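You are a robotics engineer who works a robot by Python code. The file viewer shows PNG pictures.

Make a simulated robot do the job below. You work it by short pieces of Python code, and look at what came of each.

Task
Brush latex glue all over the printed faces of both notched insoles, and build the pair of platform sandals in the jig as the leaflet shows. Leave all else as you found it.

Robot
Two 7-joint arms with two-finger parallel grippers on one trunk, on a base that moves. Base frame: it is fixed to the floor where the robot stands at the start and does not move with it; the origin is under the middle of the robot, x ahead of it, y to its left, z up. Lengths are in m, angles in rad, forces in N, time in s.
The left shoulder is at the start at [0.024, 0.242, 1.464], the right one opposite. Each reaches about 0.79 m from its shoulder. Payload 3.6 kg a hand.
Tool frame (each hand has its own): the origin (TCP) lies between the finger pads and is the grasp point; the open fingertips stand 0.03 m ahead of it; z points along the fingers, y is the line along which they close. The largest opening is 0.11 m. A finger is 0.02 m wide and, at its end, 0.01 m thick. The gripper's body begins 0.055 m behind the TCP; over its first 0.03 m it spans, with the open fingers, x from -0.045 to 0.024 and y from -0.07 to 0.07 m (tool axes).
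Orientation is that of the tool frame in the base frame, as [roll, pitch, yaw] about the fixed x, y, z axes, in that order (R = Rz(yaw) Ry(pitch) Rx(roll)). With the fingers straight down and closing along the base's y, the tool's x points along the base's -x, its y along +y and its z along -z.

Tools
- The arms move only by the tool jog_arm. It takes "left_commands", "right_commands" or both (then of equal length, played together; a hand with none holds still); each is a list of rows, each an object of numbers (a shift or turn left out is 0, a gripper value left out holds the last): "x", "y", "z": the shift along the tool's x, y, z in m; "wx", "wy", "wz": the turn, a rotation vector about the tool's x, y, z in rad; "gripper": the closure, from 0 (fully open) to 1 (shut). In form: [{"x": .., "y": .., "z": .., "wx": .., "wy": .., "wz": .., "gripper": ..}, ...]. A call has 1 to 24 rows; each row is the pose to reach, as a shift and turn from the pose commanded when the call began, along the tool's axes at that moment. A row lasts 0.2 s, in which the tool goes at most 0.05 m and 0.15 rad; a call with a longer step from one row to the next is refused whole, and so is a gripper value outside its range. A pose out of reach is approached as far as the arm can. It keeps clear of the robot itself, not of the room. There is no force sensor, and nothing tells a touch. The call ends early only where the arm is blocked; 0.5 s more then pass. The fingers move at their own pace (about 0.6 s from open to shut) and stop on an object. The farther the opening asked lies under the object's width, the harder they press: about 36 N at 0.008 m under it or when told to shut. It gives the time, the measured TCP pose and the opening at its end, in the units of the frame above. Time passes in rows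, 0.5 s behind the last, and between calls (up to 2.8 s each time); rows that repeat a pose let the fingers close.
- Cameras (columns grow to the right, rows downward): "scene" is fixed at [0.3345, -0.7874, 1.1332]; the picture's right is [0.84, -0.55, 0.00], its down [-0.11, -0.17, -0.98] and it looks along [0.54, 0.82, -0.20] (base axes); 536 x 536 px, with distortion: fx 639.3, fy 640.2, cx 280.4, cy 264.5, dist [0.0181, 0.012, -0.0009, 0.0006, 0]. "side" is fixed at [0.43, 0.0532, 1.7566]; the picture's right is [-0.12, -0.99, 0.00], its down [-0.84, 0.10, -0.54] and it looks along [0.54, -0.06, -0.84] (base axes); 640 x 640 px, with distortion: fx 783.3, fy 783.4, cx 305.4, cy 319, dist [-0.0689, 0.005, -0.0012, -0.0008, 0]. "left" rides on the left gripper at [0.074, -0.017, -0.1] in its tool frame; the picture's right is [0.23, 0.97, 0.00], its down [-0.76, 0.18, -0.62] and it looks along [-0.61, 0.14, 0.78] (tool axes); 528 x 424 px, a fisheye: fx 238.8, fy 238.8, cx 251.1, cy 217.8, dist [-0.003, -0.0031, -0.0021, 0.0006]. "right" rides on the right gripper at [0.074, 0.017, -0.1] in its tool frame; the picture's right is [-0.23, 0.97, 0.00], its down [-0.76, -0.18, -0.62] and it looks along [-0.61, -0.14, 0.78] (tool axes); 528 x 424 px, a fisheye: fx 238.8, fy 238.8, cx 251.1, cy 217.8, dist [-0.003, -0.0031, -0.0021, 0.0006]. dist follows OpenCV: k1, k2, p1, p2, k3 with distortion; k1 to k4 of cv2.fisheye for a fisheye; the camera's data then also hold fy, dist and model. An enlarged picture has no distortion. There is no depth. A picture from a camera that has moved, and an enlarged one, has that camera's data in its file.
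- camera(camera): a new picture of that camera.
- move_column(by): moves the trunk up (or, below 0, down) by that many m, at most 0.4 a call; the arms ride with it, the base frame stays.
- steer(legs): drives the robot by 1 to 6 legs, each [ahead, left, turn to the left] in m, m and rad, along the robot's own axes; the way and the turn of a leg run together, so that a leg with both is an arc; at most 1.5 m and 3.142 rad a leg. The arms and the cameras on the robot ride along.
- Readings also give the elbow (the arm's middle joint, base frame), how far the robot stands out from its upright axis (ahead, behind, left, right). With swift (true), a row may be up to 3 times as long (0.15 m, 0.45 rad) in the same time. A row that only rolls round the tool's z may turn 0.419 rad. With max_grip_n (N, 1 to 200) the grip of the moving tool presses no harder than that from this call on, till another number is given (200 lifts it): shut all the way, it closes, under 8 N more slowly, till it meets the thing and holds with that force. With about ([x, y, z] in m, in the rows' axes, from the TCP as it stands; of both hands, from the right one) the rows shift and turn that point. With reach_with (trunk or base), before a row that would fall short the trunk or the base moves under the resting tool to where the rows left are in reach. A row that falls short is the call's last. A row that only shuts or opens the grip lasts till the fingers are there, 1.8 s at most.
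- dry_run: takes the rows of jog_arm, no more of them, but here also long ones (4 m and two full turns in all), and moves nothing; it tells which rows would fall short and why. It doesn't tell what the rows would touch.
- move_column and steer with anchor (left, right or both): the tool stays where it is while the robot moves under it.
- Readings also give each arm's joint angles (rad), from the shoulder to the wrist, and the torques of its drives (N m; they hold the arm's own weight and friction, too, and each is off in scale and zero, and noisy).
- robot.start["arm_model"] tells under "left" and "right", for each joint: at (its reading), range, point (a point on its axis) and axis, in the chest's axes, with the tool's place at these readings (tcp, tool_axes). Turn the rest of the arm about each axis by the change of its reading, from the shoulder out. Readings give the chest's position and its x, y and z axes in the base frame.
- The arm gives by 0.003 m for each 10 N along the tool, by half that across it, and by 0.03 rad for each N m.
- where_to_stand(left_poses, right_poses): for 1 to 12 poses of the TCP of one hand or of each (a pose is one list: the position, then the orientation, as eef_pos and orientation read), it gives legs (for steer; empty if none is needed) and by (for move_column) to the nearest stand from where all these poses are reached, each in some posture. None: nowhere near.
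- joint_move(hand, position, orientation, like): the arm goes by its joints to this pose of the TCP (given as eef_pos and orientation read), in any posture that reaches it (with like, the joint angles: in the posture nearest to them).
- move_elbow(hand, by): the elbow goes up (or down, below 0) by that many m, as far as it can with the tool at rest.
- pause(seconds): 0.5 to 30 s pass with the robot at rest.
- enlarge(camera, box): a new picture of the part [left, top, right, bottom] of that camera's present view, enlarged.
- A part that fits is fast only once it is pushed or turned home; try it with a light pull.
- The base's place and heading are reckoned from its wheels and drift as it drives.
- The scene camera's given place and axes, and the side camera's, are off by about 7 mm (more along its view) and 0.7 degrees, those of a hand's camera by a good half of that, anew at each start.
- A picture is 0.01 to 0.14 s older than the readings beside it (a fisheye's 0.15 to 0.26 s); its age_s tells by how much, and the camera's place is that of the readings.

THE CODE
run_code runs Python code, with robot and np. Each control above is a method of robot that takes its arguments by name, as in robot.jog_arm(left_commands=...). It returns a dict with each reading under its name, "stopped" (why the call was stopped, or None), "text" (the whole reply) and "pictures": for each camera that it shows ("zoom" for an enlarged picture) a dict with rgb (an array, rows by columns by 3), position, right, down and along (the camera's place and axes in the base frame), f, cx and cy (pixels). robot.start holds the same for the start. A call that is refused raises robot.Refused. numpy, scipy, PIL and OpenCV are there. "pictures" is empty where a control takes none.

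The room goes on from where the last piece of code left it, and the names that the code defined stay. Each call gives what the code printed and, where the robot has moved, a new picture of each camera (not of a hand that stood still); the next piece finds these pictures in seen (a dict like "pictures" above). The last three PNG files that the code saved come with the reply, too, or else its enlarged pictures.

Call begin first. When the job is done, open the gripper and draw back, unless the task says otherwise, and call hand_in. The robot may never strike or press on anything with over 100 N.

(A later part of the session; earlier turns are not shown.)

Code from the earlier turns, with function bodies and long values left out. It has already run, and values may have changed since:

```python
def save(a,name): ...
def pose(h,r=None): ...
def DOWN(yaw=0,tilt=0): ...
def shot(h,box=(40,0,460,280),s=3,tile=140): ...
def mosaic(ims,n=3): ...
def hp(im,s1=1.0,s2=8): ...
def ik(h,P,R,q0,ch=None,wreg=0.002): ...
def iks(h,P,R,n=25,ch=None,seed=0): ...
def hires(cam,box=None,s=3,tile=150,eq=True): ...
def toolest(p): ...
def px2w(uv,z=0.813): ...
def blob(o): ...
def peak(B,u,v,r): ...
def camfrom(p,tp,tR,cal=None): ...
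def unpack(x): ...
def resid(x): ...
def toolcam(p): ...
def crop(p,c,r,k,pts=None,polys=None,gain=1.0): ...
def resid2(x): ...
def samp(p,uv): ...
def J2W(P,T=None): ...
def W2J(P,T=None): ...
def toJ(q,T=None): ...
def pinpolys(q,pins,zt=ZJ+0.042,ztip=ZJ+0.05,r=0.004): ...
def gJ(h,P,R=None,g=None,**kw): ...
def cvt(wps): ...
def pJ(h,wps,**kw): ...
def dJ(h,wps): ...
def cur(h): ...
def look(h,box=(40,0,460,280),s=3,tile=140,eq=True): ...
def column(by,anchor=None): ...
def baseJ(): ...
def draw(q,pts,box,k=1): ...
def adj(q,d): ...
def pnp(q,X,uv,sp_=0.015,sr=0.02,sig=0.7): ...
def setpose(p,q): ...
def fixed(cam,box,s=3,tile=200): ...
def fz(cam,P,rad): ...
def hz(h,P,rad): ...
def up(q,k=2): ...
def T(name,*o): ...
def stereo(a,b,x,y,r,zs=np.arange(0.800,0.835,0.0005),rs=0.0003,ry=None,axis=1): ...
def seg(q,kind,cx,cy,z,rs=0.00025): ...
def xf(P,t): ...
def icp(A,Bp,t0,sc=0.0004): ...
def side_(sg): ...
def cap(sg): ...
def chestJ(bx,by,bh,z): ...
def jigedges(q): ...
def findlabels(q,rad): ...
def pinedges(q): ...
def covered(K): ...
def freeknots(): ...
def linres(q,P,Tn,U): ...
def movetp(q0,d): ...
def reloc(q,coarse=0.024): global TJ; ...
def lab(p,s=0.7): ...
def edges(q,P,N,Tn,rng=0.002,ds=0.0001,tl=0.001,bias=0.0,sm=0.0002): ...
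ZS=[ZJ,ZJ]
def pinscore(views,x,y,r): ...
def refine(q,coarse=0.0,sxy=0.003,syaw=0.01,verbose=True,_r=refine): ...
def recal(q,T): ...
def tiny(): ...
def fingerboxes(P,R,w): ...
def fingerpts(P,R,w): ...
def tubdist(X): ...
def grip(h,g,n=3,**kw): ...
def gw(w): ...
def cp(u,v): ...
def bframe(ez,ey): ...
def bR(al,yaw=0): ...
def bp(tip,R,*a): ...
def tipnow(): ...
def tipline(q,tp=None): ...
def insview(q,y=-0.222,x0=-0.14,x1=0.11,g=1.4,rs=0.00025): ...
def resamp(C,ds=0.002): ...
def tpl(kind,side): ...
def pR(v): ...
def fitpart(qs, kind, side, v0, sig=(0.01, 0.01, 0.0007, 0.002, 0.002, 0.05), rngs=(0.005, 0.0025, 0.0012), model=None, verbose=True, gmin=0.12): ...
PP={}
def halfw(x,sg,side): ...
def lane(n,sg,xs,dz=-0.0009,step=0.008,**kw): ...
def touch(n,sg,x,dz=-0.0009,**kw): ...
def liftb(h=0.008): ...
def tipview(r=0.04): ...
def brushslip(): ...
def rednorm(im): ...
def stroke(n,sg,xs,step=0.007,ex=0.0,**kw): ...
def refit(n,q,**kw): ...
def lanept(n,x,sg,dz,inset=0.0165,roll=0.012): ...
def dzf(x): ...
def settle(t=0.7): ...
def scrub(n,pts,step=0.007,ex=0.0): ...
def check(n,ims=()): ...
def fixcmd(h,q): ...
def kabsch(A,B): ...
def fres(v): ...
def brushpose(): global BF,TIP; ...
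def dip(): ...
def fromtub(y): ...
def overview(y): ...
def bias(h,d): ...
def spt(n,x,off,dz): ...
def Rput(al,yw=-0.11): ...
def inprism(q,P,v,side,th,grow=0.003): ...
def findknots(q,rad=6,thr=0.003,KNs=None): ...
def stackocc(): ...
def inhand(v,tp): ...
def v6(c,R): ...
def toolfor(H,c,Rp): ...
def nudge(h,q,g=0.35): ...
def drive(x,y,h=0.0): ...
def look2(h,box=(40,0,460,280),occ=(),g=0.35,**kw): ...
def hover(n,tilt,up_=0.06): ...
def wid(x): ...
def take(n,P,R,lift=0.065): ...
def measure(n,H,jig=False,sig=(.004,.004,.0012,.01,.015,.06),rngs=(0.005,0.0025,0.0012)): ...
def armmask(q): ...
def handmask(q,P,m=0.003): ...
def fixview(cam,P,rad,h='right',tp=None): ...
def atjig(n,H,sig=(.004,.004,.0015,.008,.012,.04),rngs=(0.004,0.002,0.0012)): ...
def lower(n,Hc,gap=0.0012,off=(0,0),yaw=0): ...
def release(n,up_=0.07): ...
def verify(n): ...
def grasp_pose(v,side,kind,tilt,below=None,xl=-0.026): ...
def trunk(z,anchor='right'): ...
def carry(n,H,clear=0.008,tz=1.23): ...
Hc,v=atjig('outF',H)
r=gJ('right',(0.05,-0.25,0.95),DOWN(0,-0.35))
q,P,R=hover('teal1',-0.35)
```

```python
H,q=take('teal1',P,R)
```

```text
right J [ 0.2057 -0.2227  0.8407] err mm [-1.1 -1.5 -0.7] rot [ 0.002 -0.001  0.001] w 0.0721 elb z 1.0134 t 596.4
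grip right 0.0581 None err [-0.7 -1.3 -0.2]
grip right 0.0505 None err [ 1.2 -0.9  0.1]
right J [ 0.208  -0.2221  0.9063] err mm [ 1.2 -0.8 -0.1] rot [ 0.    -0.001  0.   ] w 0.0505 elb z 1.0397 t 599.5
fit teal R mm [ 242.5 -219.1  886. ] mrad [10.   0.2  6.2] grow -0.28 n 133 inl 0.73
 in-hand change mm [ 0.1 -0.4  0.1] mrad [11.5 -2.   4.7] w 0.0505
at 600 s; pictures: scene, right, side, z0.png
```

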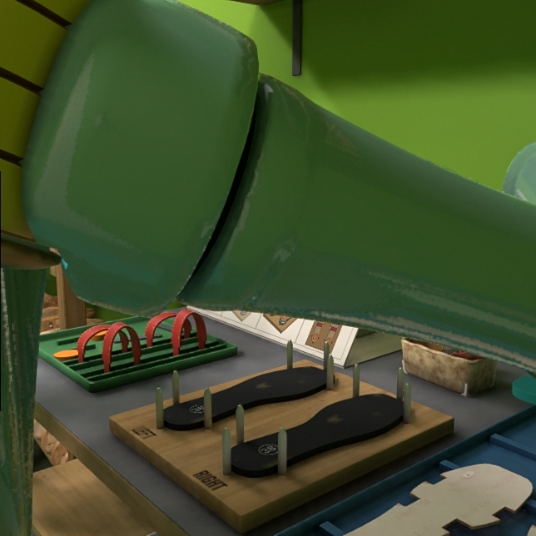

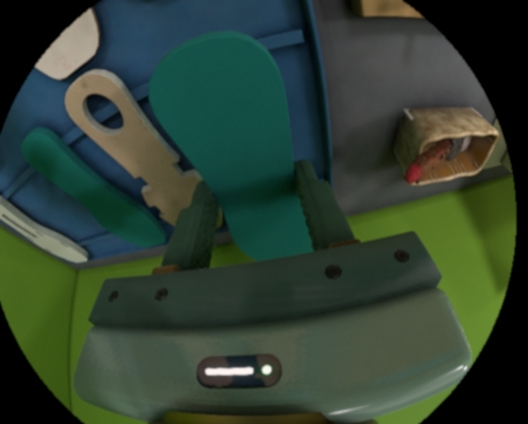

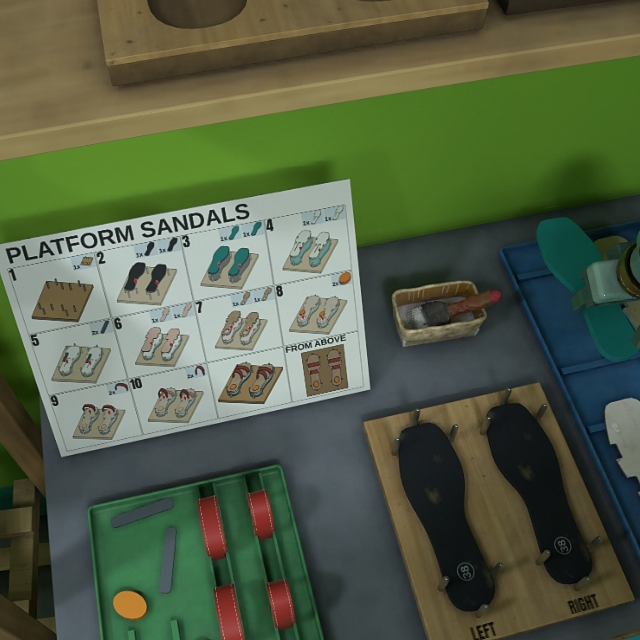

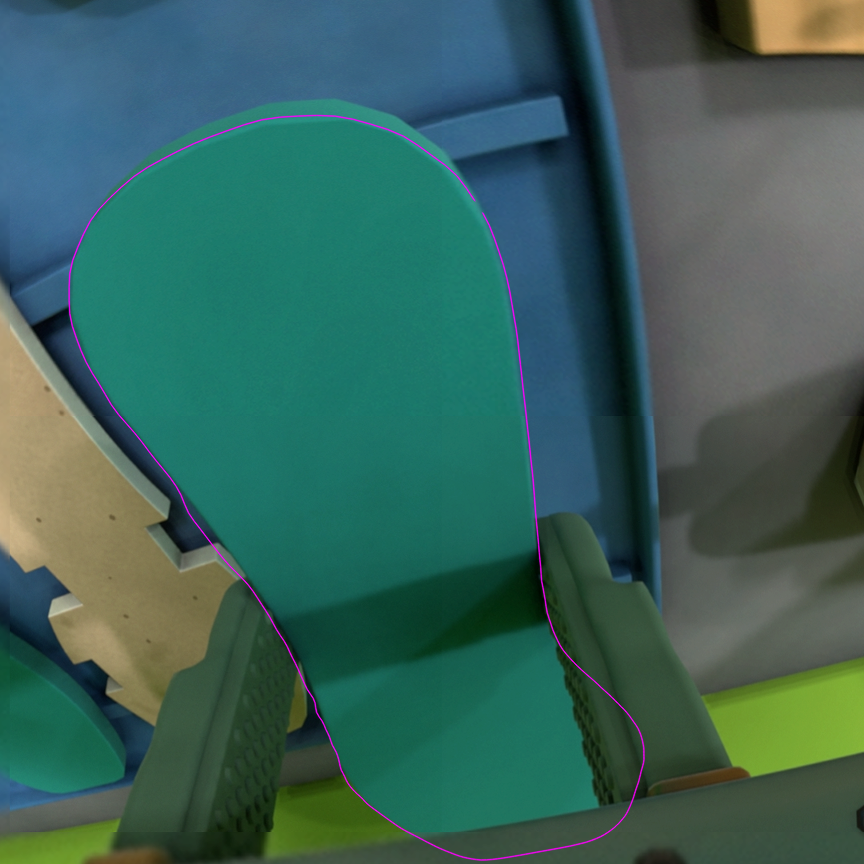

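```python
carry('teal1',H); Hc,v=atjig('teal1',H)
```

```text
right J [ 0.0042 -0.2225  0.9154] err mm [-0.6 -1.2 -0.2] rot [ 0.004 -0.003 -0.001] w 0.0505 elb z 1.0344 t 602.2
column None [0.3037, -0.3057, 1.2287] L [-0.3329  0.5066  0.931 ] R [ 0.0049 -0.2232  0.9147] elb 1.1426 1.0721 []
right J [-0.0361 -0.0639  0.9024] err mm [-0.9 -0.5 -1.2] rot [ 0.003  0.001 -0.005] w 0.0505 elb z 1.0487 t 606.2
refine mm/mrad [ 0.   0.9 -0.1 -1.1 -0.3 -0.6] pts 0 edges 61 inl 0.85 sd [0.22 0.27 0.19 1.2  1.08 0.65]
fit teal R mm [ -0.4 -61.5 883. ] mrad [-14.2   3.3  -4.7] grow -0.23 n 411 inl 0.92
 off slot mm [-0.4  0.1] bottom 0.873
at 607 s; pictures: scene, right, left, side, z0.png
```

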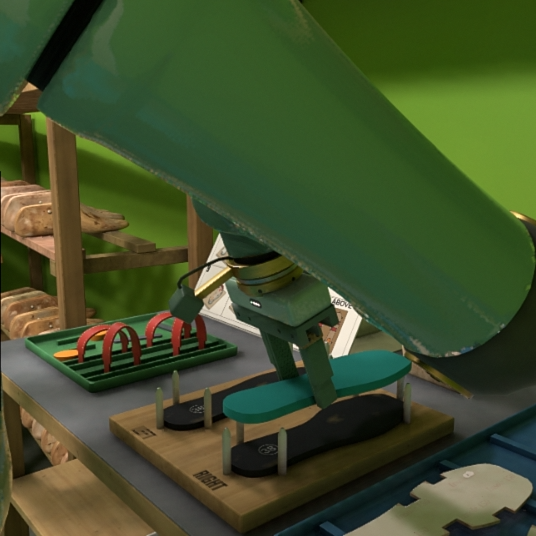

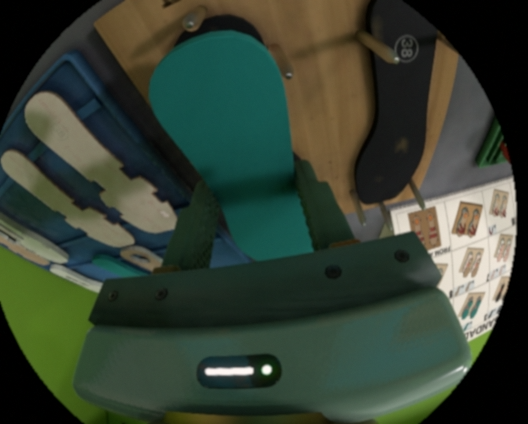

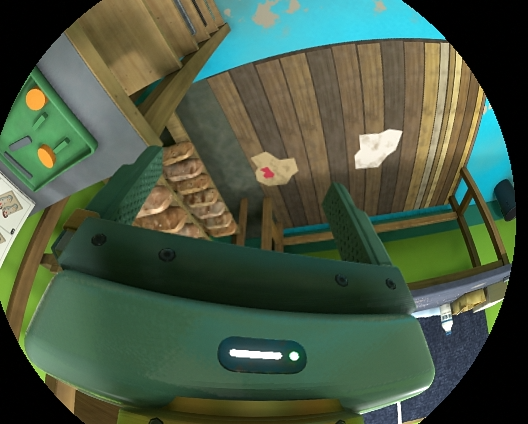

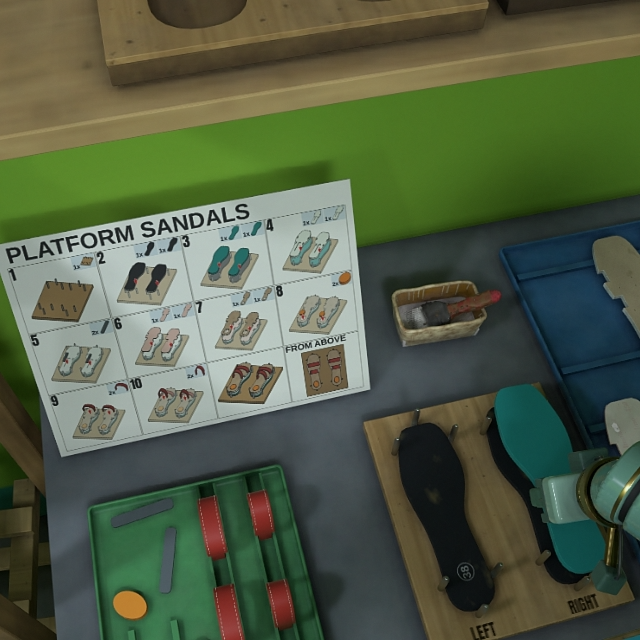

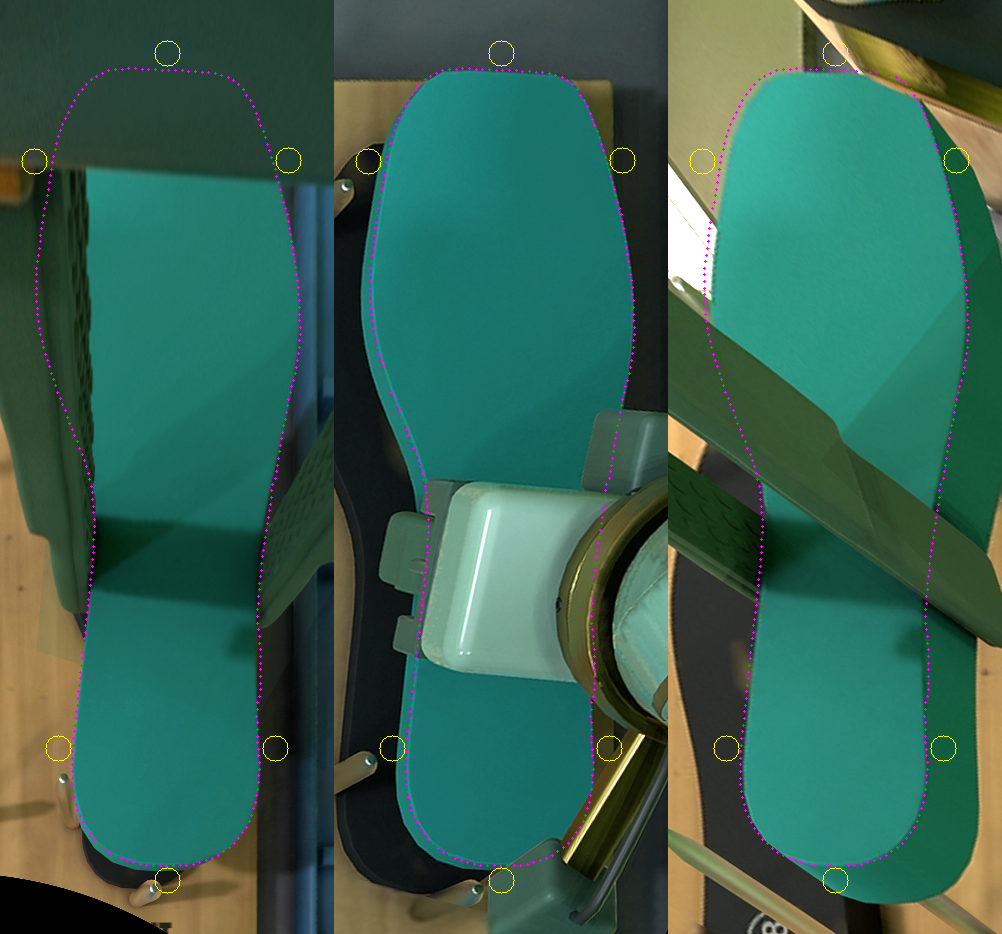

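```python
r=lower('teal1',Hc); assert r['ok']
release('teal1'); v=verify('teal1'); print(ZS)
```

```text
drop 0.0025
right J [-0.0345 -0.0638  0.8988] err mm [ 0.4  0.2 -0.1] rot [ 0.003  0.002 -0.001] w 0.0505 elb z 1.0417 t 607.9
right J [-0.035  -0.0656  0.8613] err mm [-0.1 -1.6 -0.1] rot [ 0.003  0.002 -0.001] w 0.0505 elb z 1.0289 t 610.8
grip right 0.056 None err [ 0.2 -1.4 -0.2]
grip right 0.0681 None err [-0.1 -1.8  0.1]
right J [-0.0353 -0.0647  0.9329] err mm [-0.4 -0.7  1.5] rot [ 0.    -0.001 -0.   ] w 0.0681 elb z 1.0593 t 613.6
refine mm/mrad [-0.2  0.8 -0.5  0.2 -1.2 -0.2] pts 0 edges 102 inl 0.9 sd [0.17 0.2  0.17 0.81 0.93 0.5 ]
fit teal R mm [ -0.1 -62.  838.2] mrad [-13.5   1.3  -1. ] grow -0.3 n 717 inl 0.92
 top expected 0.8384 off [-0.1 -0.4 -0.2]
[0.8284, 0.8384]
at 614 s; pictures: scene, right, side, z1.png, z0.png
```

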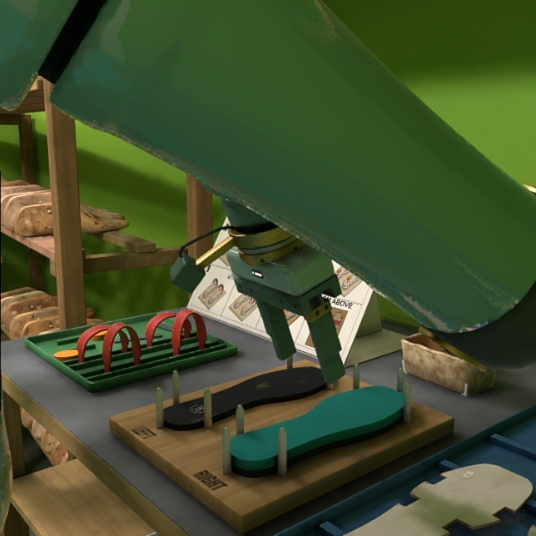

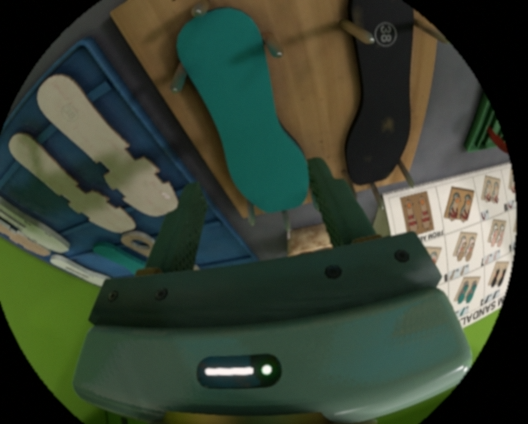

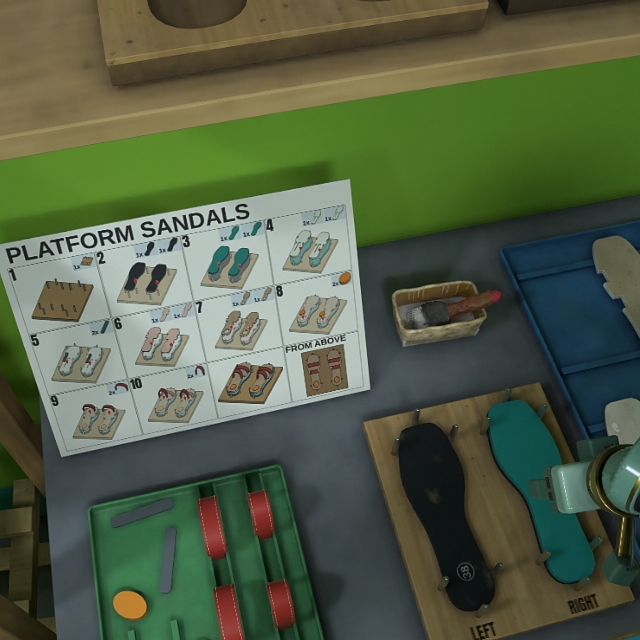

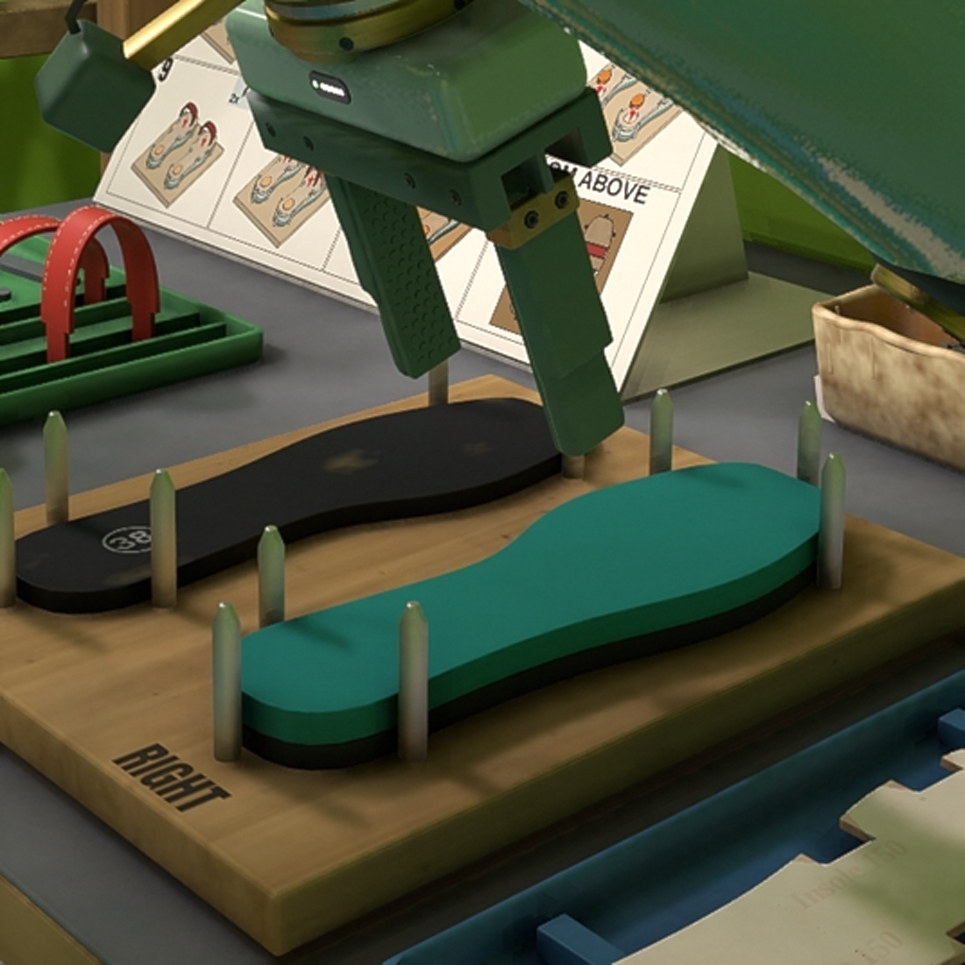

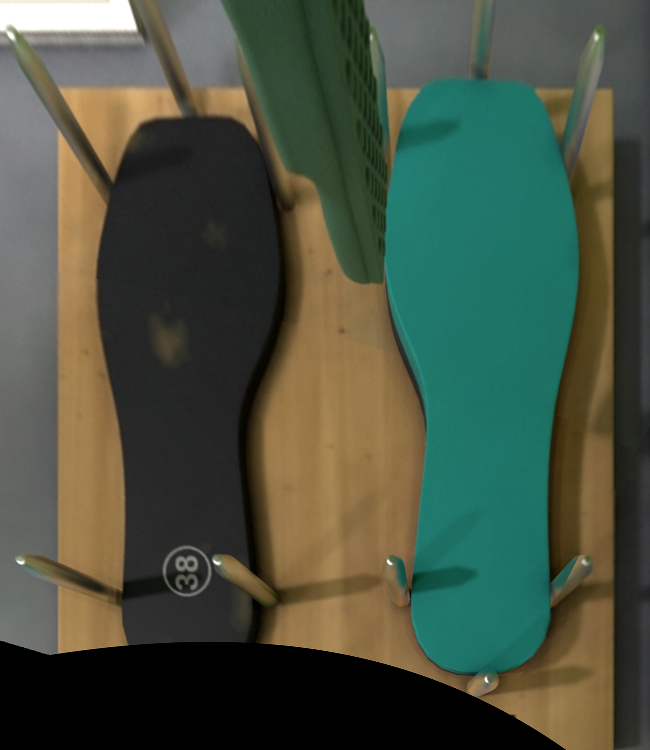

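```python
measure.__defaults__=(False,(.004,.004,.0012,.002,.015,.06),(0.005,0.0025,0.0012))
atjig.__defaults__=((.004,.004,.0015,.002,.012,.04),(0.004,0.002,0.0012))
r=gJ('right',(0.05,-0.35,0.95),DOWN(0,-0.35)); trunk(1.145)
q,P,R=hover('teal3',-0.35)
```

```text
right J [ 0.0488 -0.3487  0.9485] err mm [-1.2  1.3 -1.5] rot [ 0.002  0.003 -0.002] w 0.0681 elb z 1.1083 t 616.4
column None [0.3306, -0.3028, 1.1441] L [-0.3311  0.5062  0.8473] R [ 0.0491 -0.3501  0.9495] elb 1.0723 1.0588 []
right J [ 0.2059 -0.4131  0.9   ] err mm [-1.7  0.3 -1.4] rot [ 0.     0.003 -0.001] w 0.0781 elb z 1.0359 t 620.9
fit teal L mm [ 242.3 -415.7  821.1] mrad [ 1.6  3.1 -1.5] grow -0.18 n 281 inl 0.72
at 622 s; pictures: scene, right, left, side, z0.png
```

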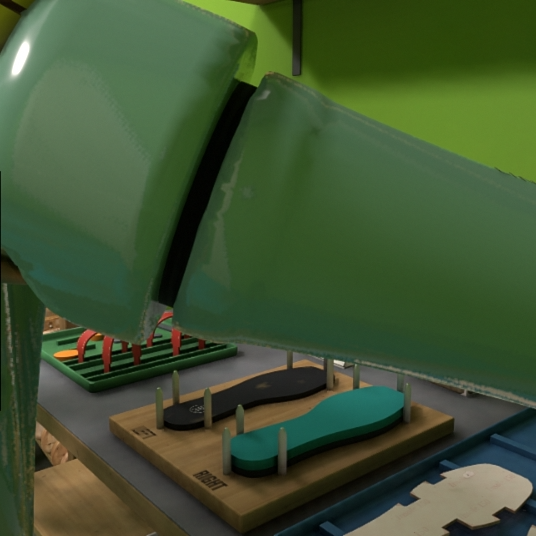

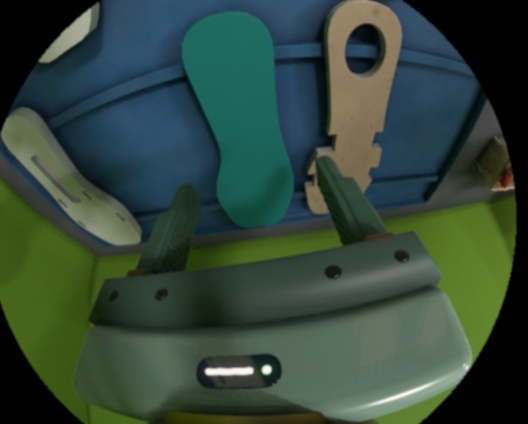

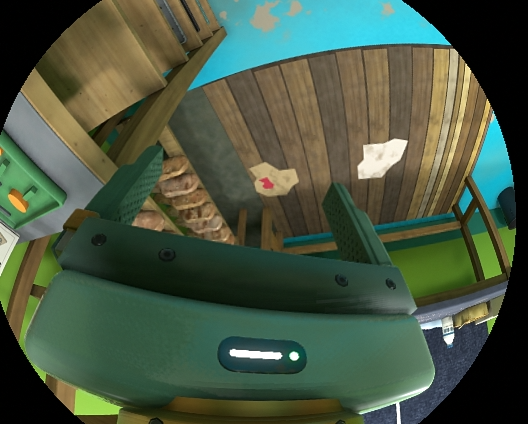

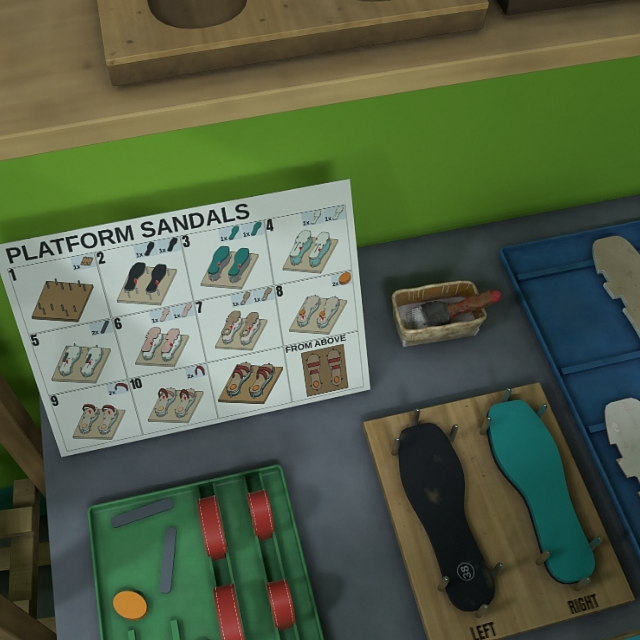

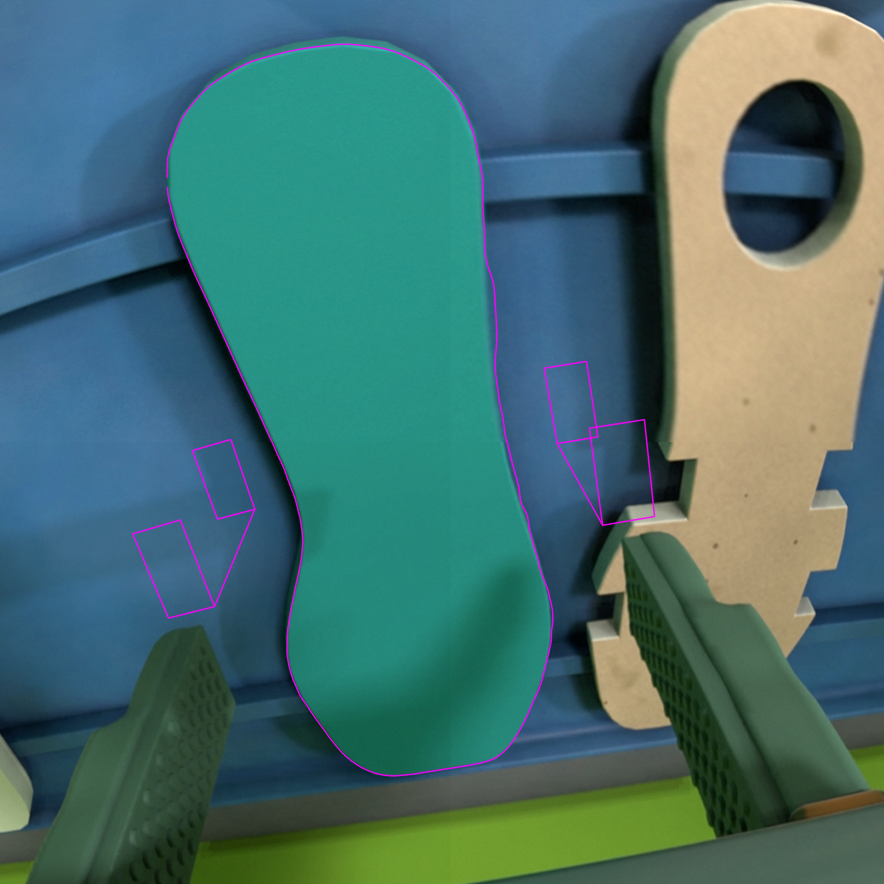

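```python
H,q=take('teal3',P,R); assert 0.046<q['w']<0.054
carry('teal3',H); Hc,v=atjig('teal3',H)
```

```text
right J [ 0.206  -0.413   0.8395] err mm [-1.3  0.  -1.9] rot [ 0.002  0.003 -0.001] w 0.0721 elb z 1.0188 t 622.9
grip right 0.0579 None err [-0.9  0.2 -1.5]
grip right 0.05 None err [-1.  -0.2 -1.8]
right J [ 0.2061 -0.4124  0.9067] err mm [-1.1  0.6  0.3] rot [ 0.     0.005 -0.001] w 0.05 elb z 1.0416 t 626.2
fit teal L mm [ 241.8 -414.8  886.9] mrad [ 1.3  1.3 -5.3] grow -0.12 n 98 inl 0.7
 in-hand change mm [0.1 0.5 0.6] mrad [ 0.1 -5.7 -2.3] w 0.05
right J [ 0.0043 -0.3994  0.9125] err mm [-0.6  0.6 -2.7] rot [ 0.002  0.002 -0.005] w 0.05 elb z 1.069 t 629.0
column None [0.3038, -0.3057, 1.2271] L [-0.3319  0.5058  0.9329] R [ 0.0048 -0.3996  0.9127] elb 1.1425 1.1161 []
right J [-0.0359  0.0647  0.9014] err mm [-0.8  0.9 -1.8] rot [ 0.001 -0.002 -0.   ] w 0.05 elb z 1.0412 t 635.0
refine mm/mrad [-0.3 -0.6 -0.1 -0.7 -2.1  1.1] pts 1 edges 64 inl 0.83 sd [0.21 0.22 0.19 1.12 1.2  0.72]
fit teal L mm [ -1.5  61.4 882.3] mrad [-0.7  0.5  2.9] grow -0.2 n 354 inl 0.94
 off slot mm [-1.5 -0.2] bottom 0.8723
at 636 s; pictures: scene, right, left, side, z0.png
```

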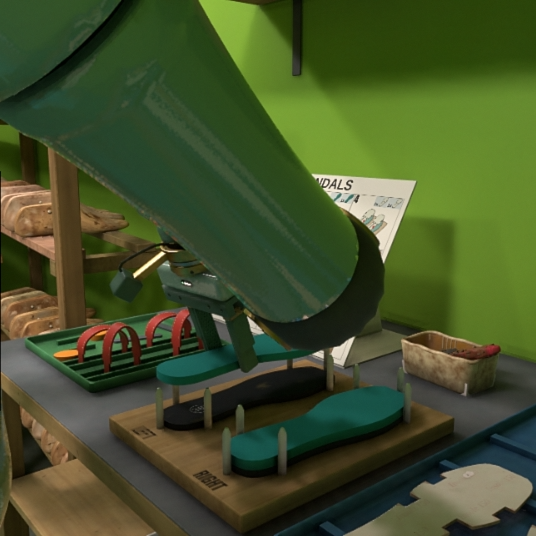

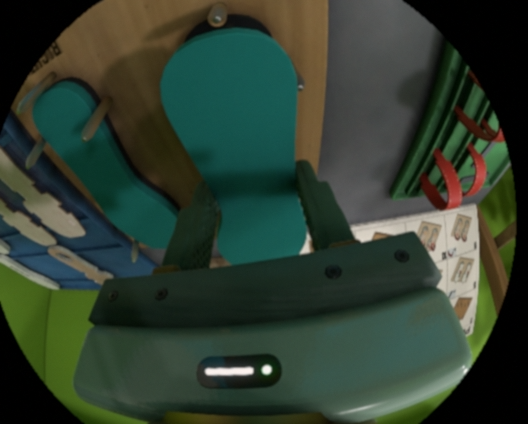

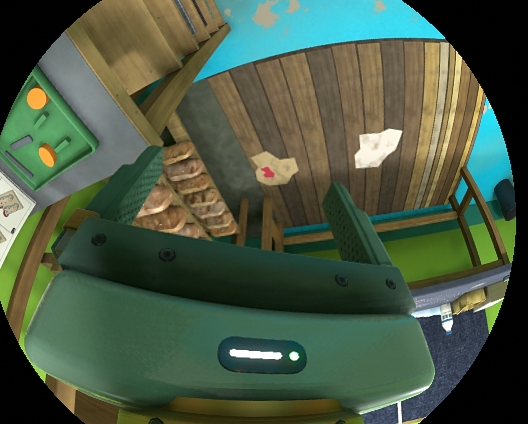

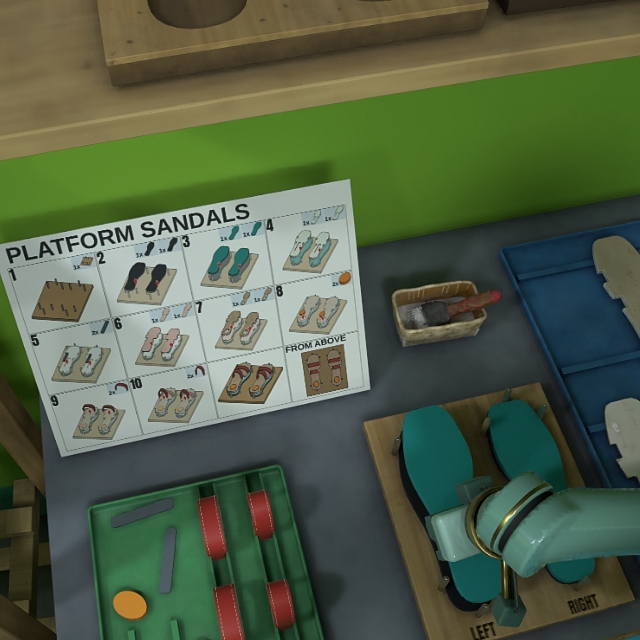

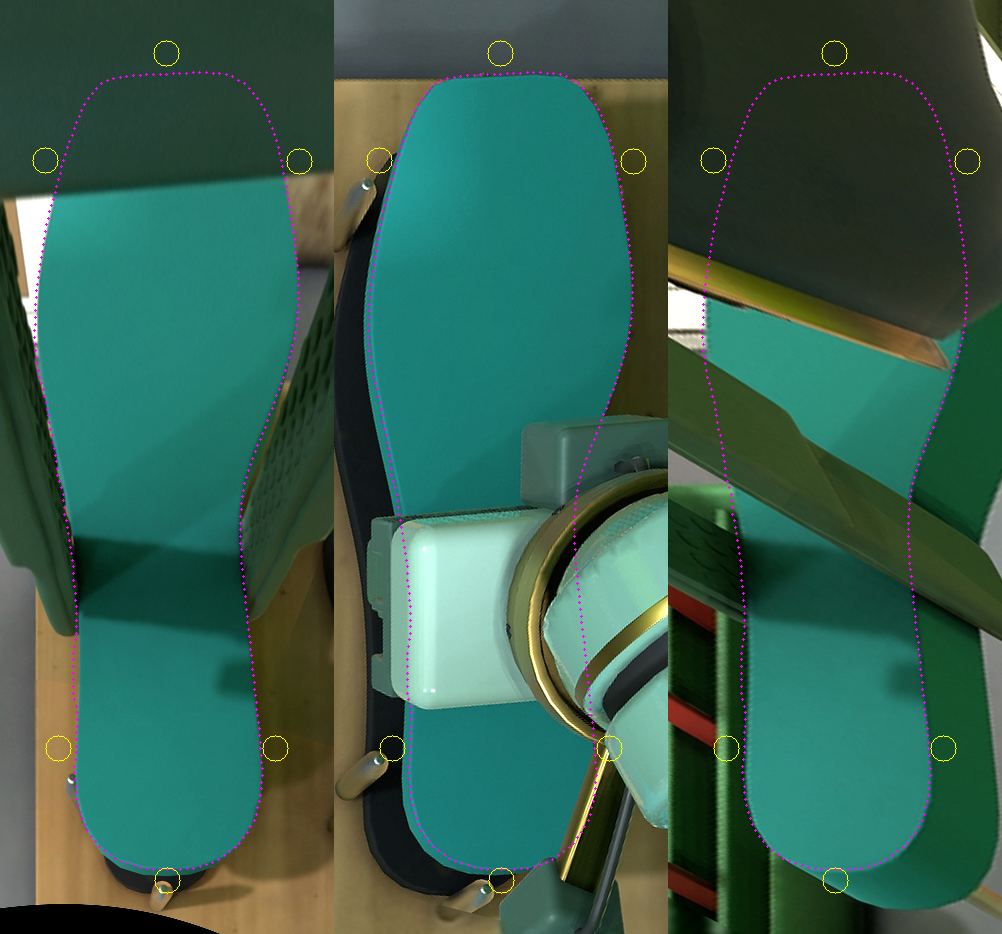

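```python
r=lower('teal3',Hc); assert r['ok']
release('teal3'); v=verify('teal3'); print(ZS)
```

```text
drop 0.002
right J [-0.0338  0.0654  0.8967] err mm [-0.2  1.4 -2.6] rot [ 0.001 -0.001  0.003] w 0.05 elb z 1.0391 t 636.5
right J [-0.0342  0.0647  0.8612] err mm [-0.6  0.6 -0. ] rot [-0.    -0.002  0.006] w 0.05 elb z 1.0308 t 639.4
grip right 0.056 None err [-2.8 -0.3 -2.7]
grip right 0.0681 None err [-0.7  1.  -1.2]
right J [-0.0339  0.0644  0.9293] err mm [-0.3  0.4 -1.9] rot [ 0.001 -0.004 -0.001] w 0.0681 elb z 1.0514 t 642.4
refine mm/mrad [-0.3 -0.4 -0.5 -3.8 -2.4  0.8] pts 2 edges 107 inl 0.83 sd [0.18 0.19 0.21 0.87 0.98 0.52]
fit teal L mm [ -0.3  62.2 838. ] mrad [-3.4  1.4  3.5] grow -0.25 n 682 inl 0.9
 top expected 0.8384 off [-0.3  0.6 -0.4]
[0.8384, 0.8384]
at 643 s; pictures: scene, right, side, z1.png, z0.png
```

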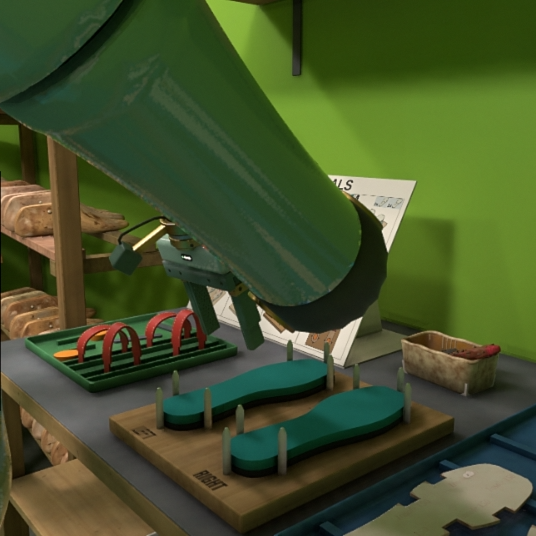

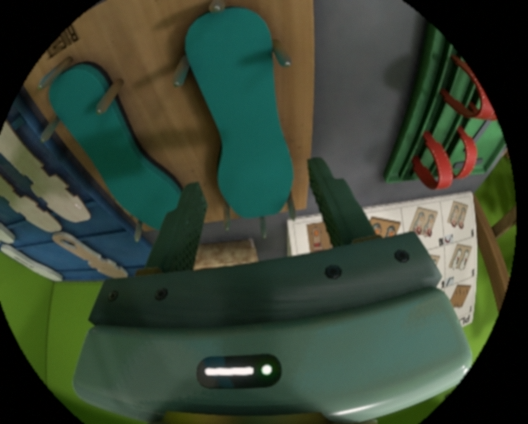

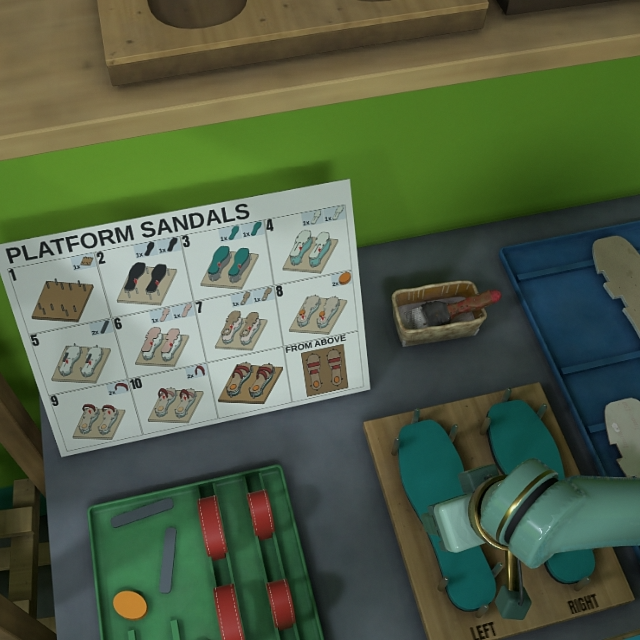

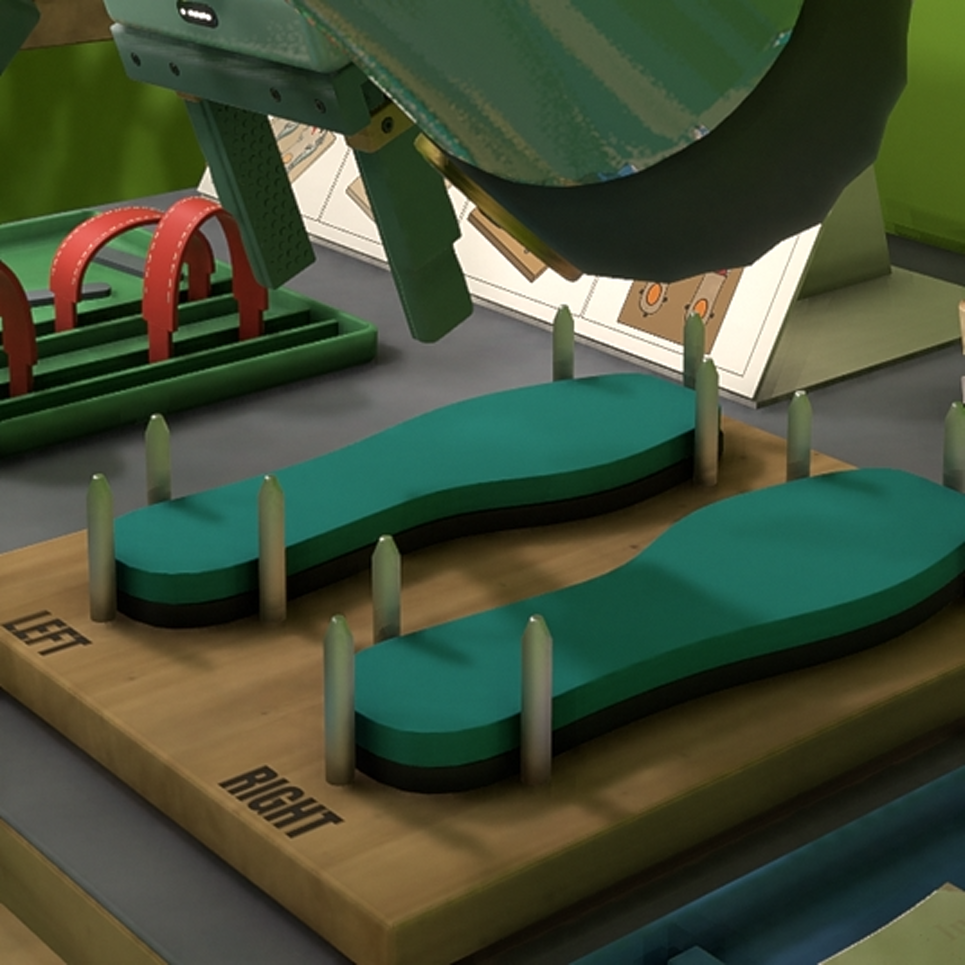

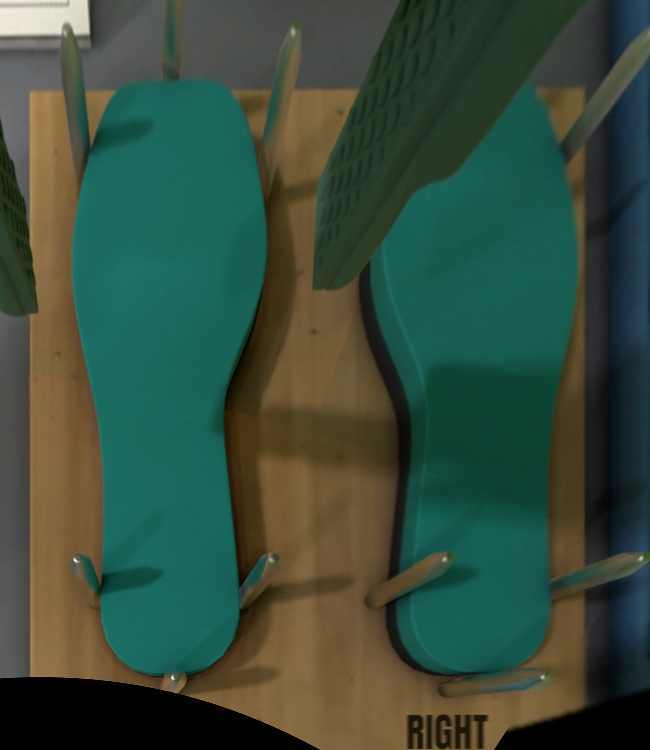

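```python
P,R=grasp_pose(PP['whiteN'],'L','white',-0.15)
p,_=cur('right')
dJ('right',[((P[0],P[1],p[2]),R),(P,R)])
```

```text
at 643 s; pictures: scene, side
```

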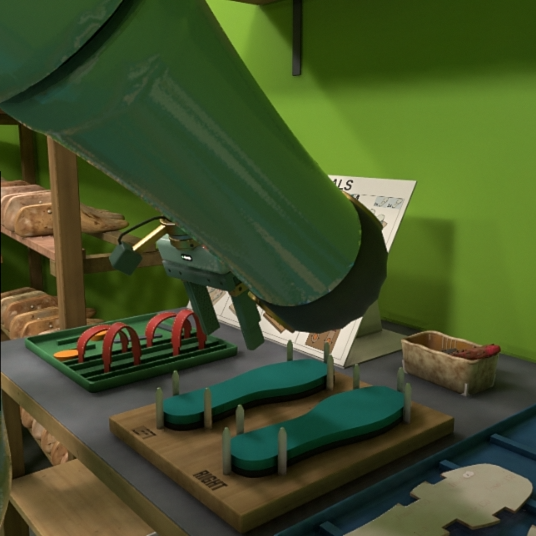

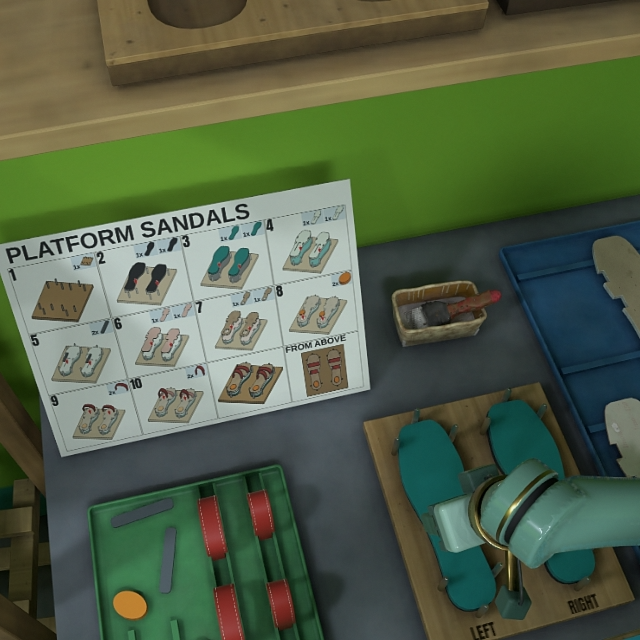

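```python
print(dJ('right',[((P[0],P[1],p[2]),R),(P,R)]))
q,P,R=hover('whiteN',-0.15)
```

```text
every row is in reach
right J [-0.0469 -0.5108  0.8992] err mm [-2.9 -0.2 -1.9] rot [-0.    -0.002 -0.001] w 0.0779 elb z 1.1486 t 647.3
fit white L mm [ -14.5 -513.6  823.1] mrad [ 1.1  2.5 -0.3] grow 0.1 n 281 inl 0.8
at 648 s; pictures: scene, right, side, z0.png
```

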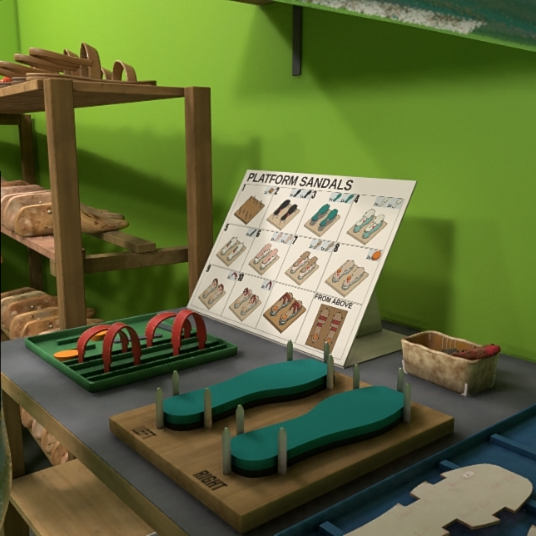

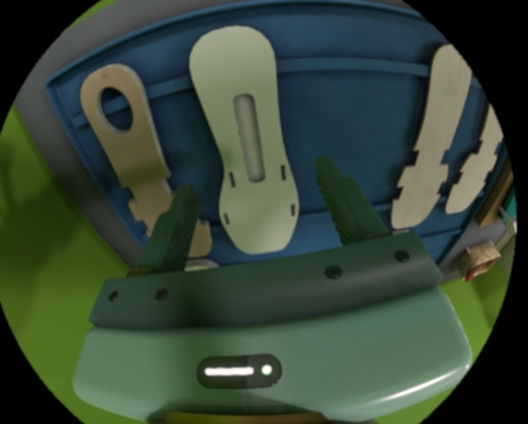

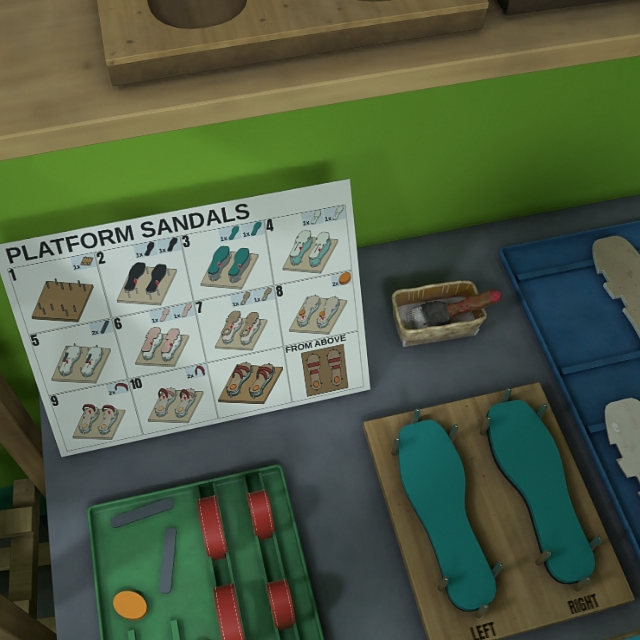

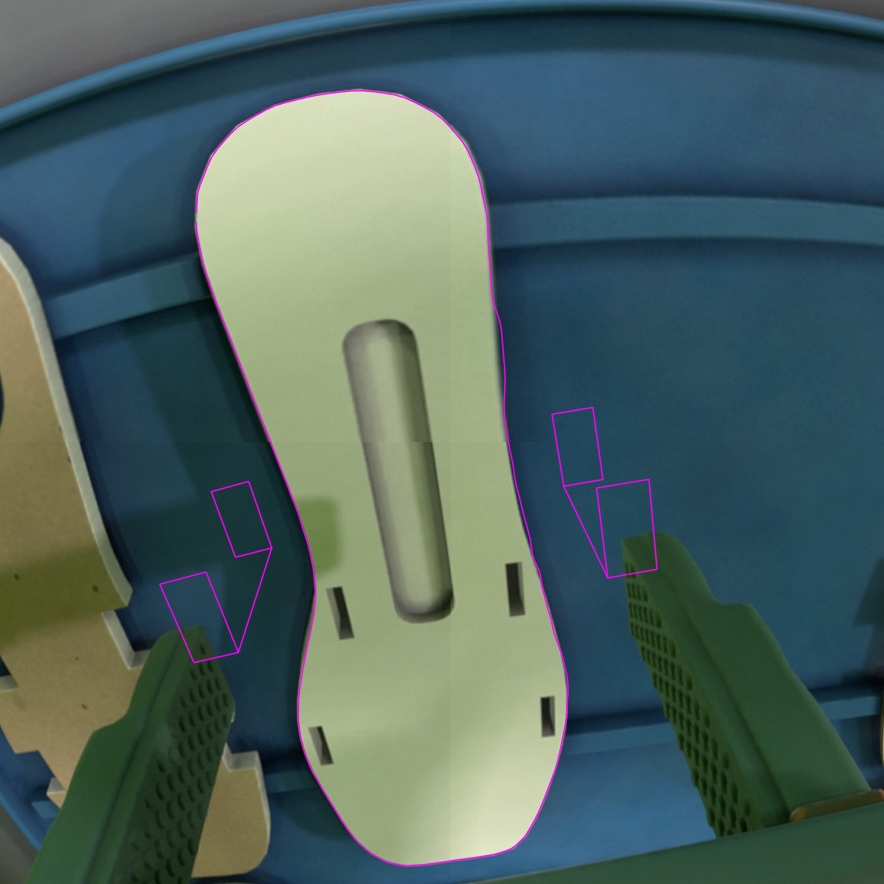

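```python
QW=dict(q); VW=PP['whiteN'].copy()
H,q=take('whiteN',P,R); assert 0.046<q['w']<0.054
QW2=dict(q); HW=H
carry('whiteN',H); Hc,v=atjig('whiteN',H)
```

```text
right J [-0.0446 -0.5107  0.8403] err mm [-0.6 -0.2 -0.8] rot [-0.    -0.002 -0.002] w 0.0722 elb z 1.114 t 649.3
grip right 0.0582 None err [1.  0.2 0. ]
grip right 0.0506 None err [0.8 0.1 0. ]
right J [-0.0437 -0.5113  0.9061] err mm [ 0.3 -0.8  0. ] rot [-0.    -0.002  0.003] w 0.0506 elb z 1.1502 t 652.7
fit white L mm [ -14.5 -513.7  887.4] mrad [ 1.  20.3 -7. ] grow -0.19 n 98 inl 0.86
 in-hand change mm [-0.7 -0.2 -0.9] mrad [ 0.3 19.6 -9. ] w 0.0506
right J [-0.0286  0.0637  0.9039] err mm [ 0.7 -1.   0.2] rot [ 0.005  0.004 -0.001] w 0.0506 elb z 1.0589 t 658.3
refine mm/mrad [-0.6  0.6 -0.4 -2.8 -1.5  0.5] pts 2 edges 70 inl 0.88 sd [0.23 0.24 0.19 1.13 1.14 0.74]
fit white L mm [  0.4  61.7 885.6] mrad [ -6.6 -16.    7.3] grow 0.08 n 380 inl 0.96
 off slot mm [0.4 0.1] bottom 0.8736
at 659 s; pictures: scene, right, side, z0.png
```

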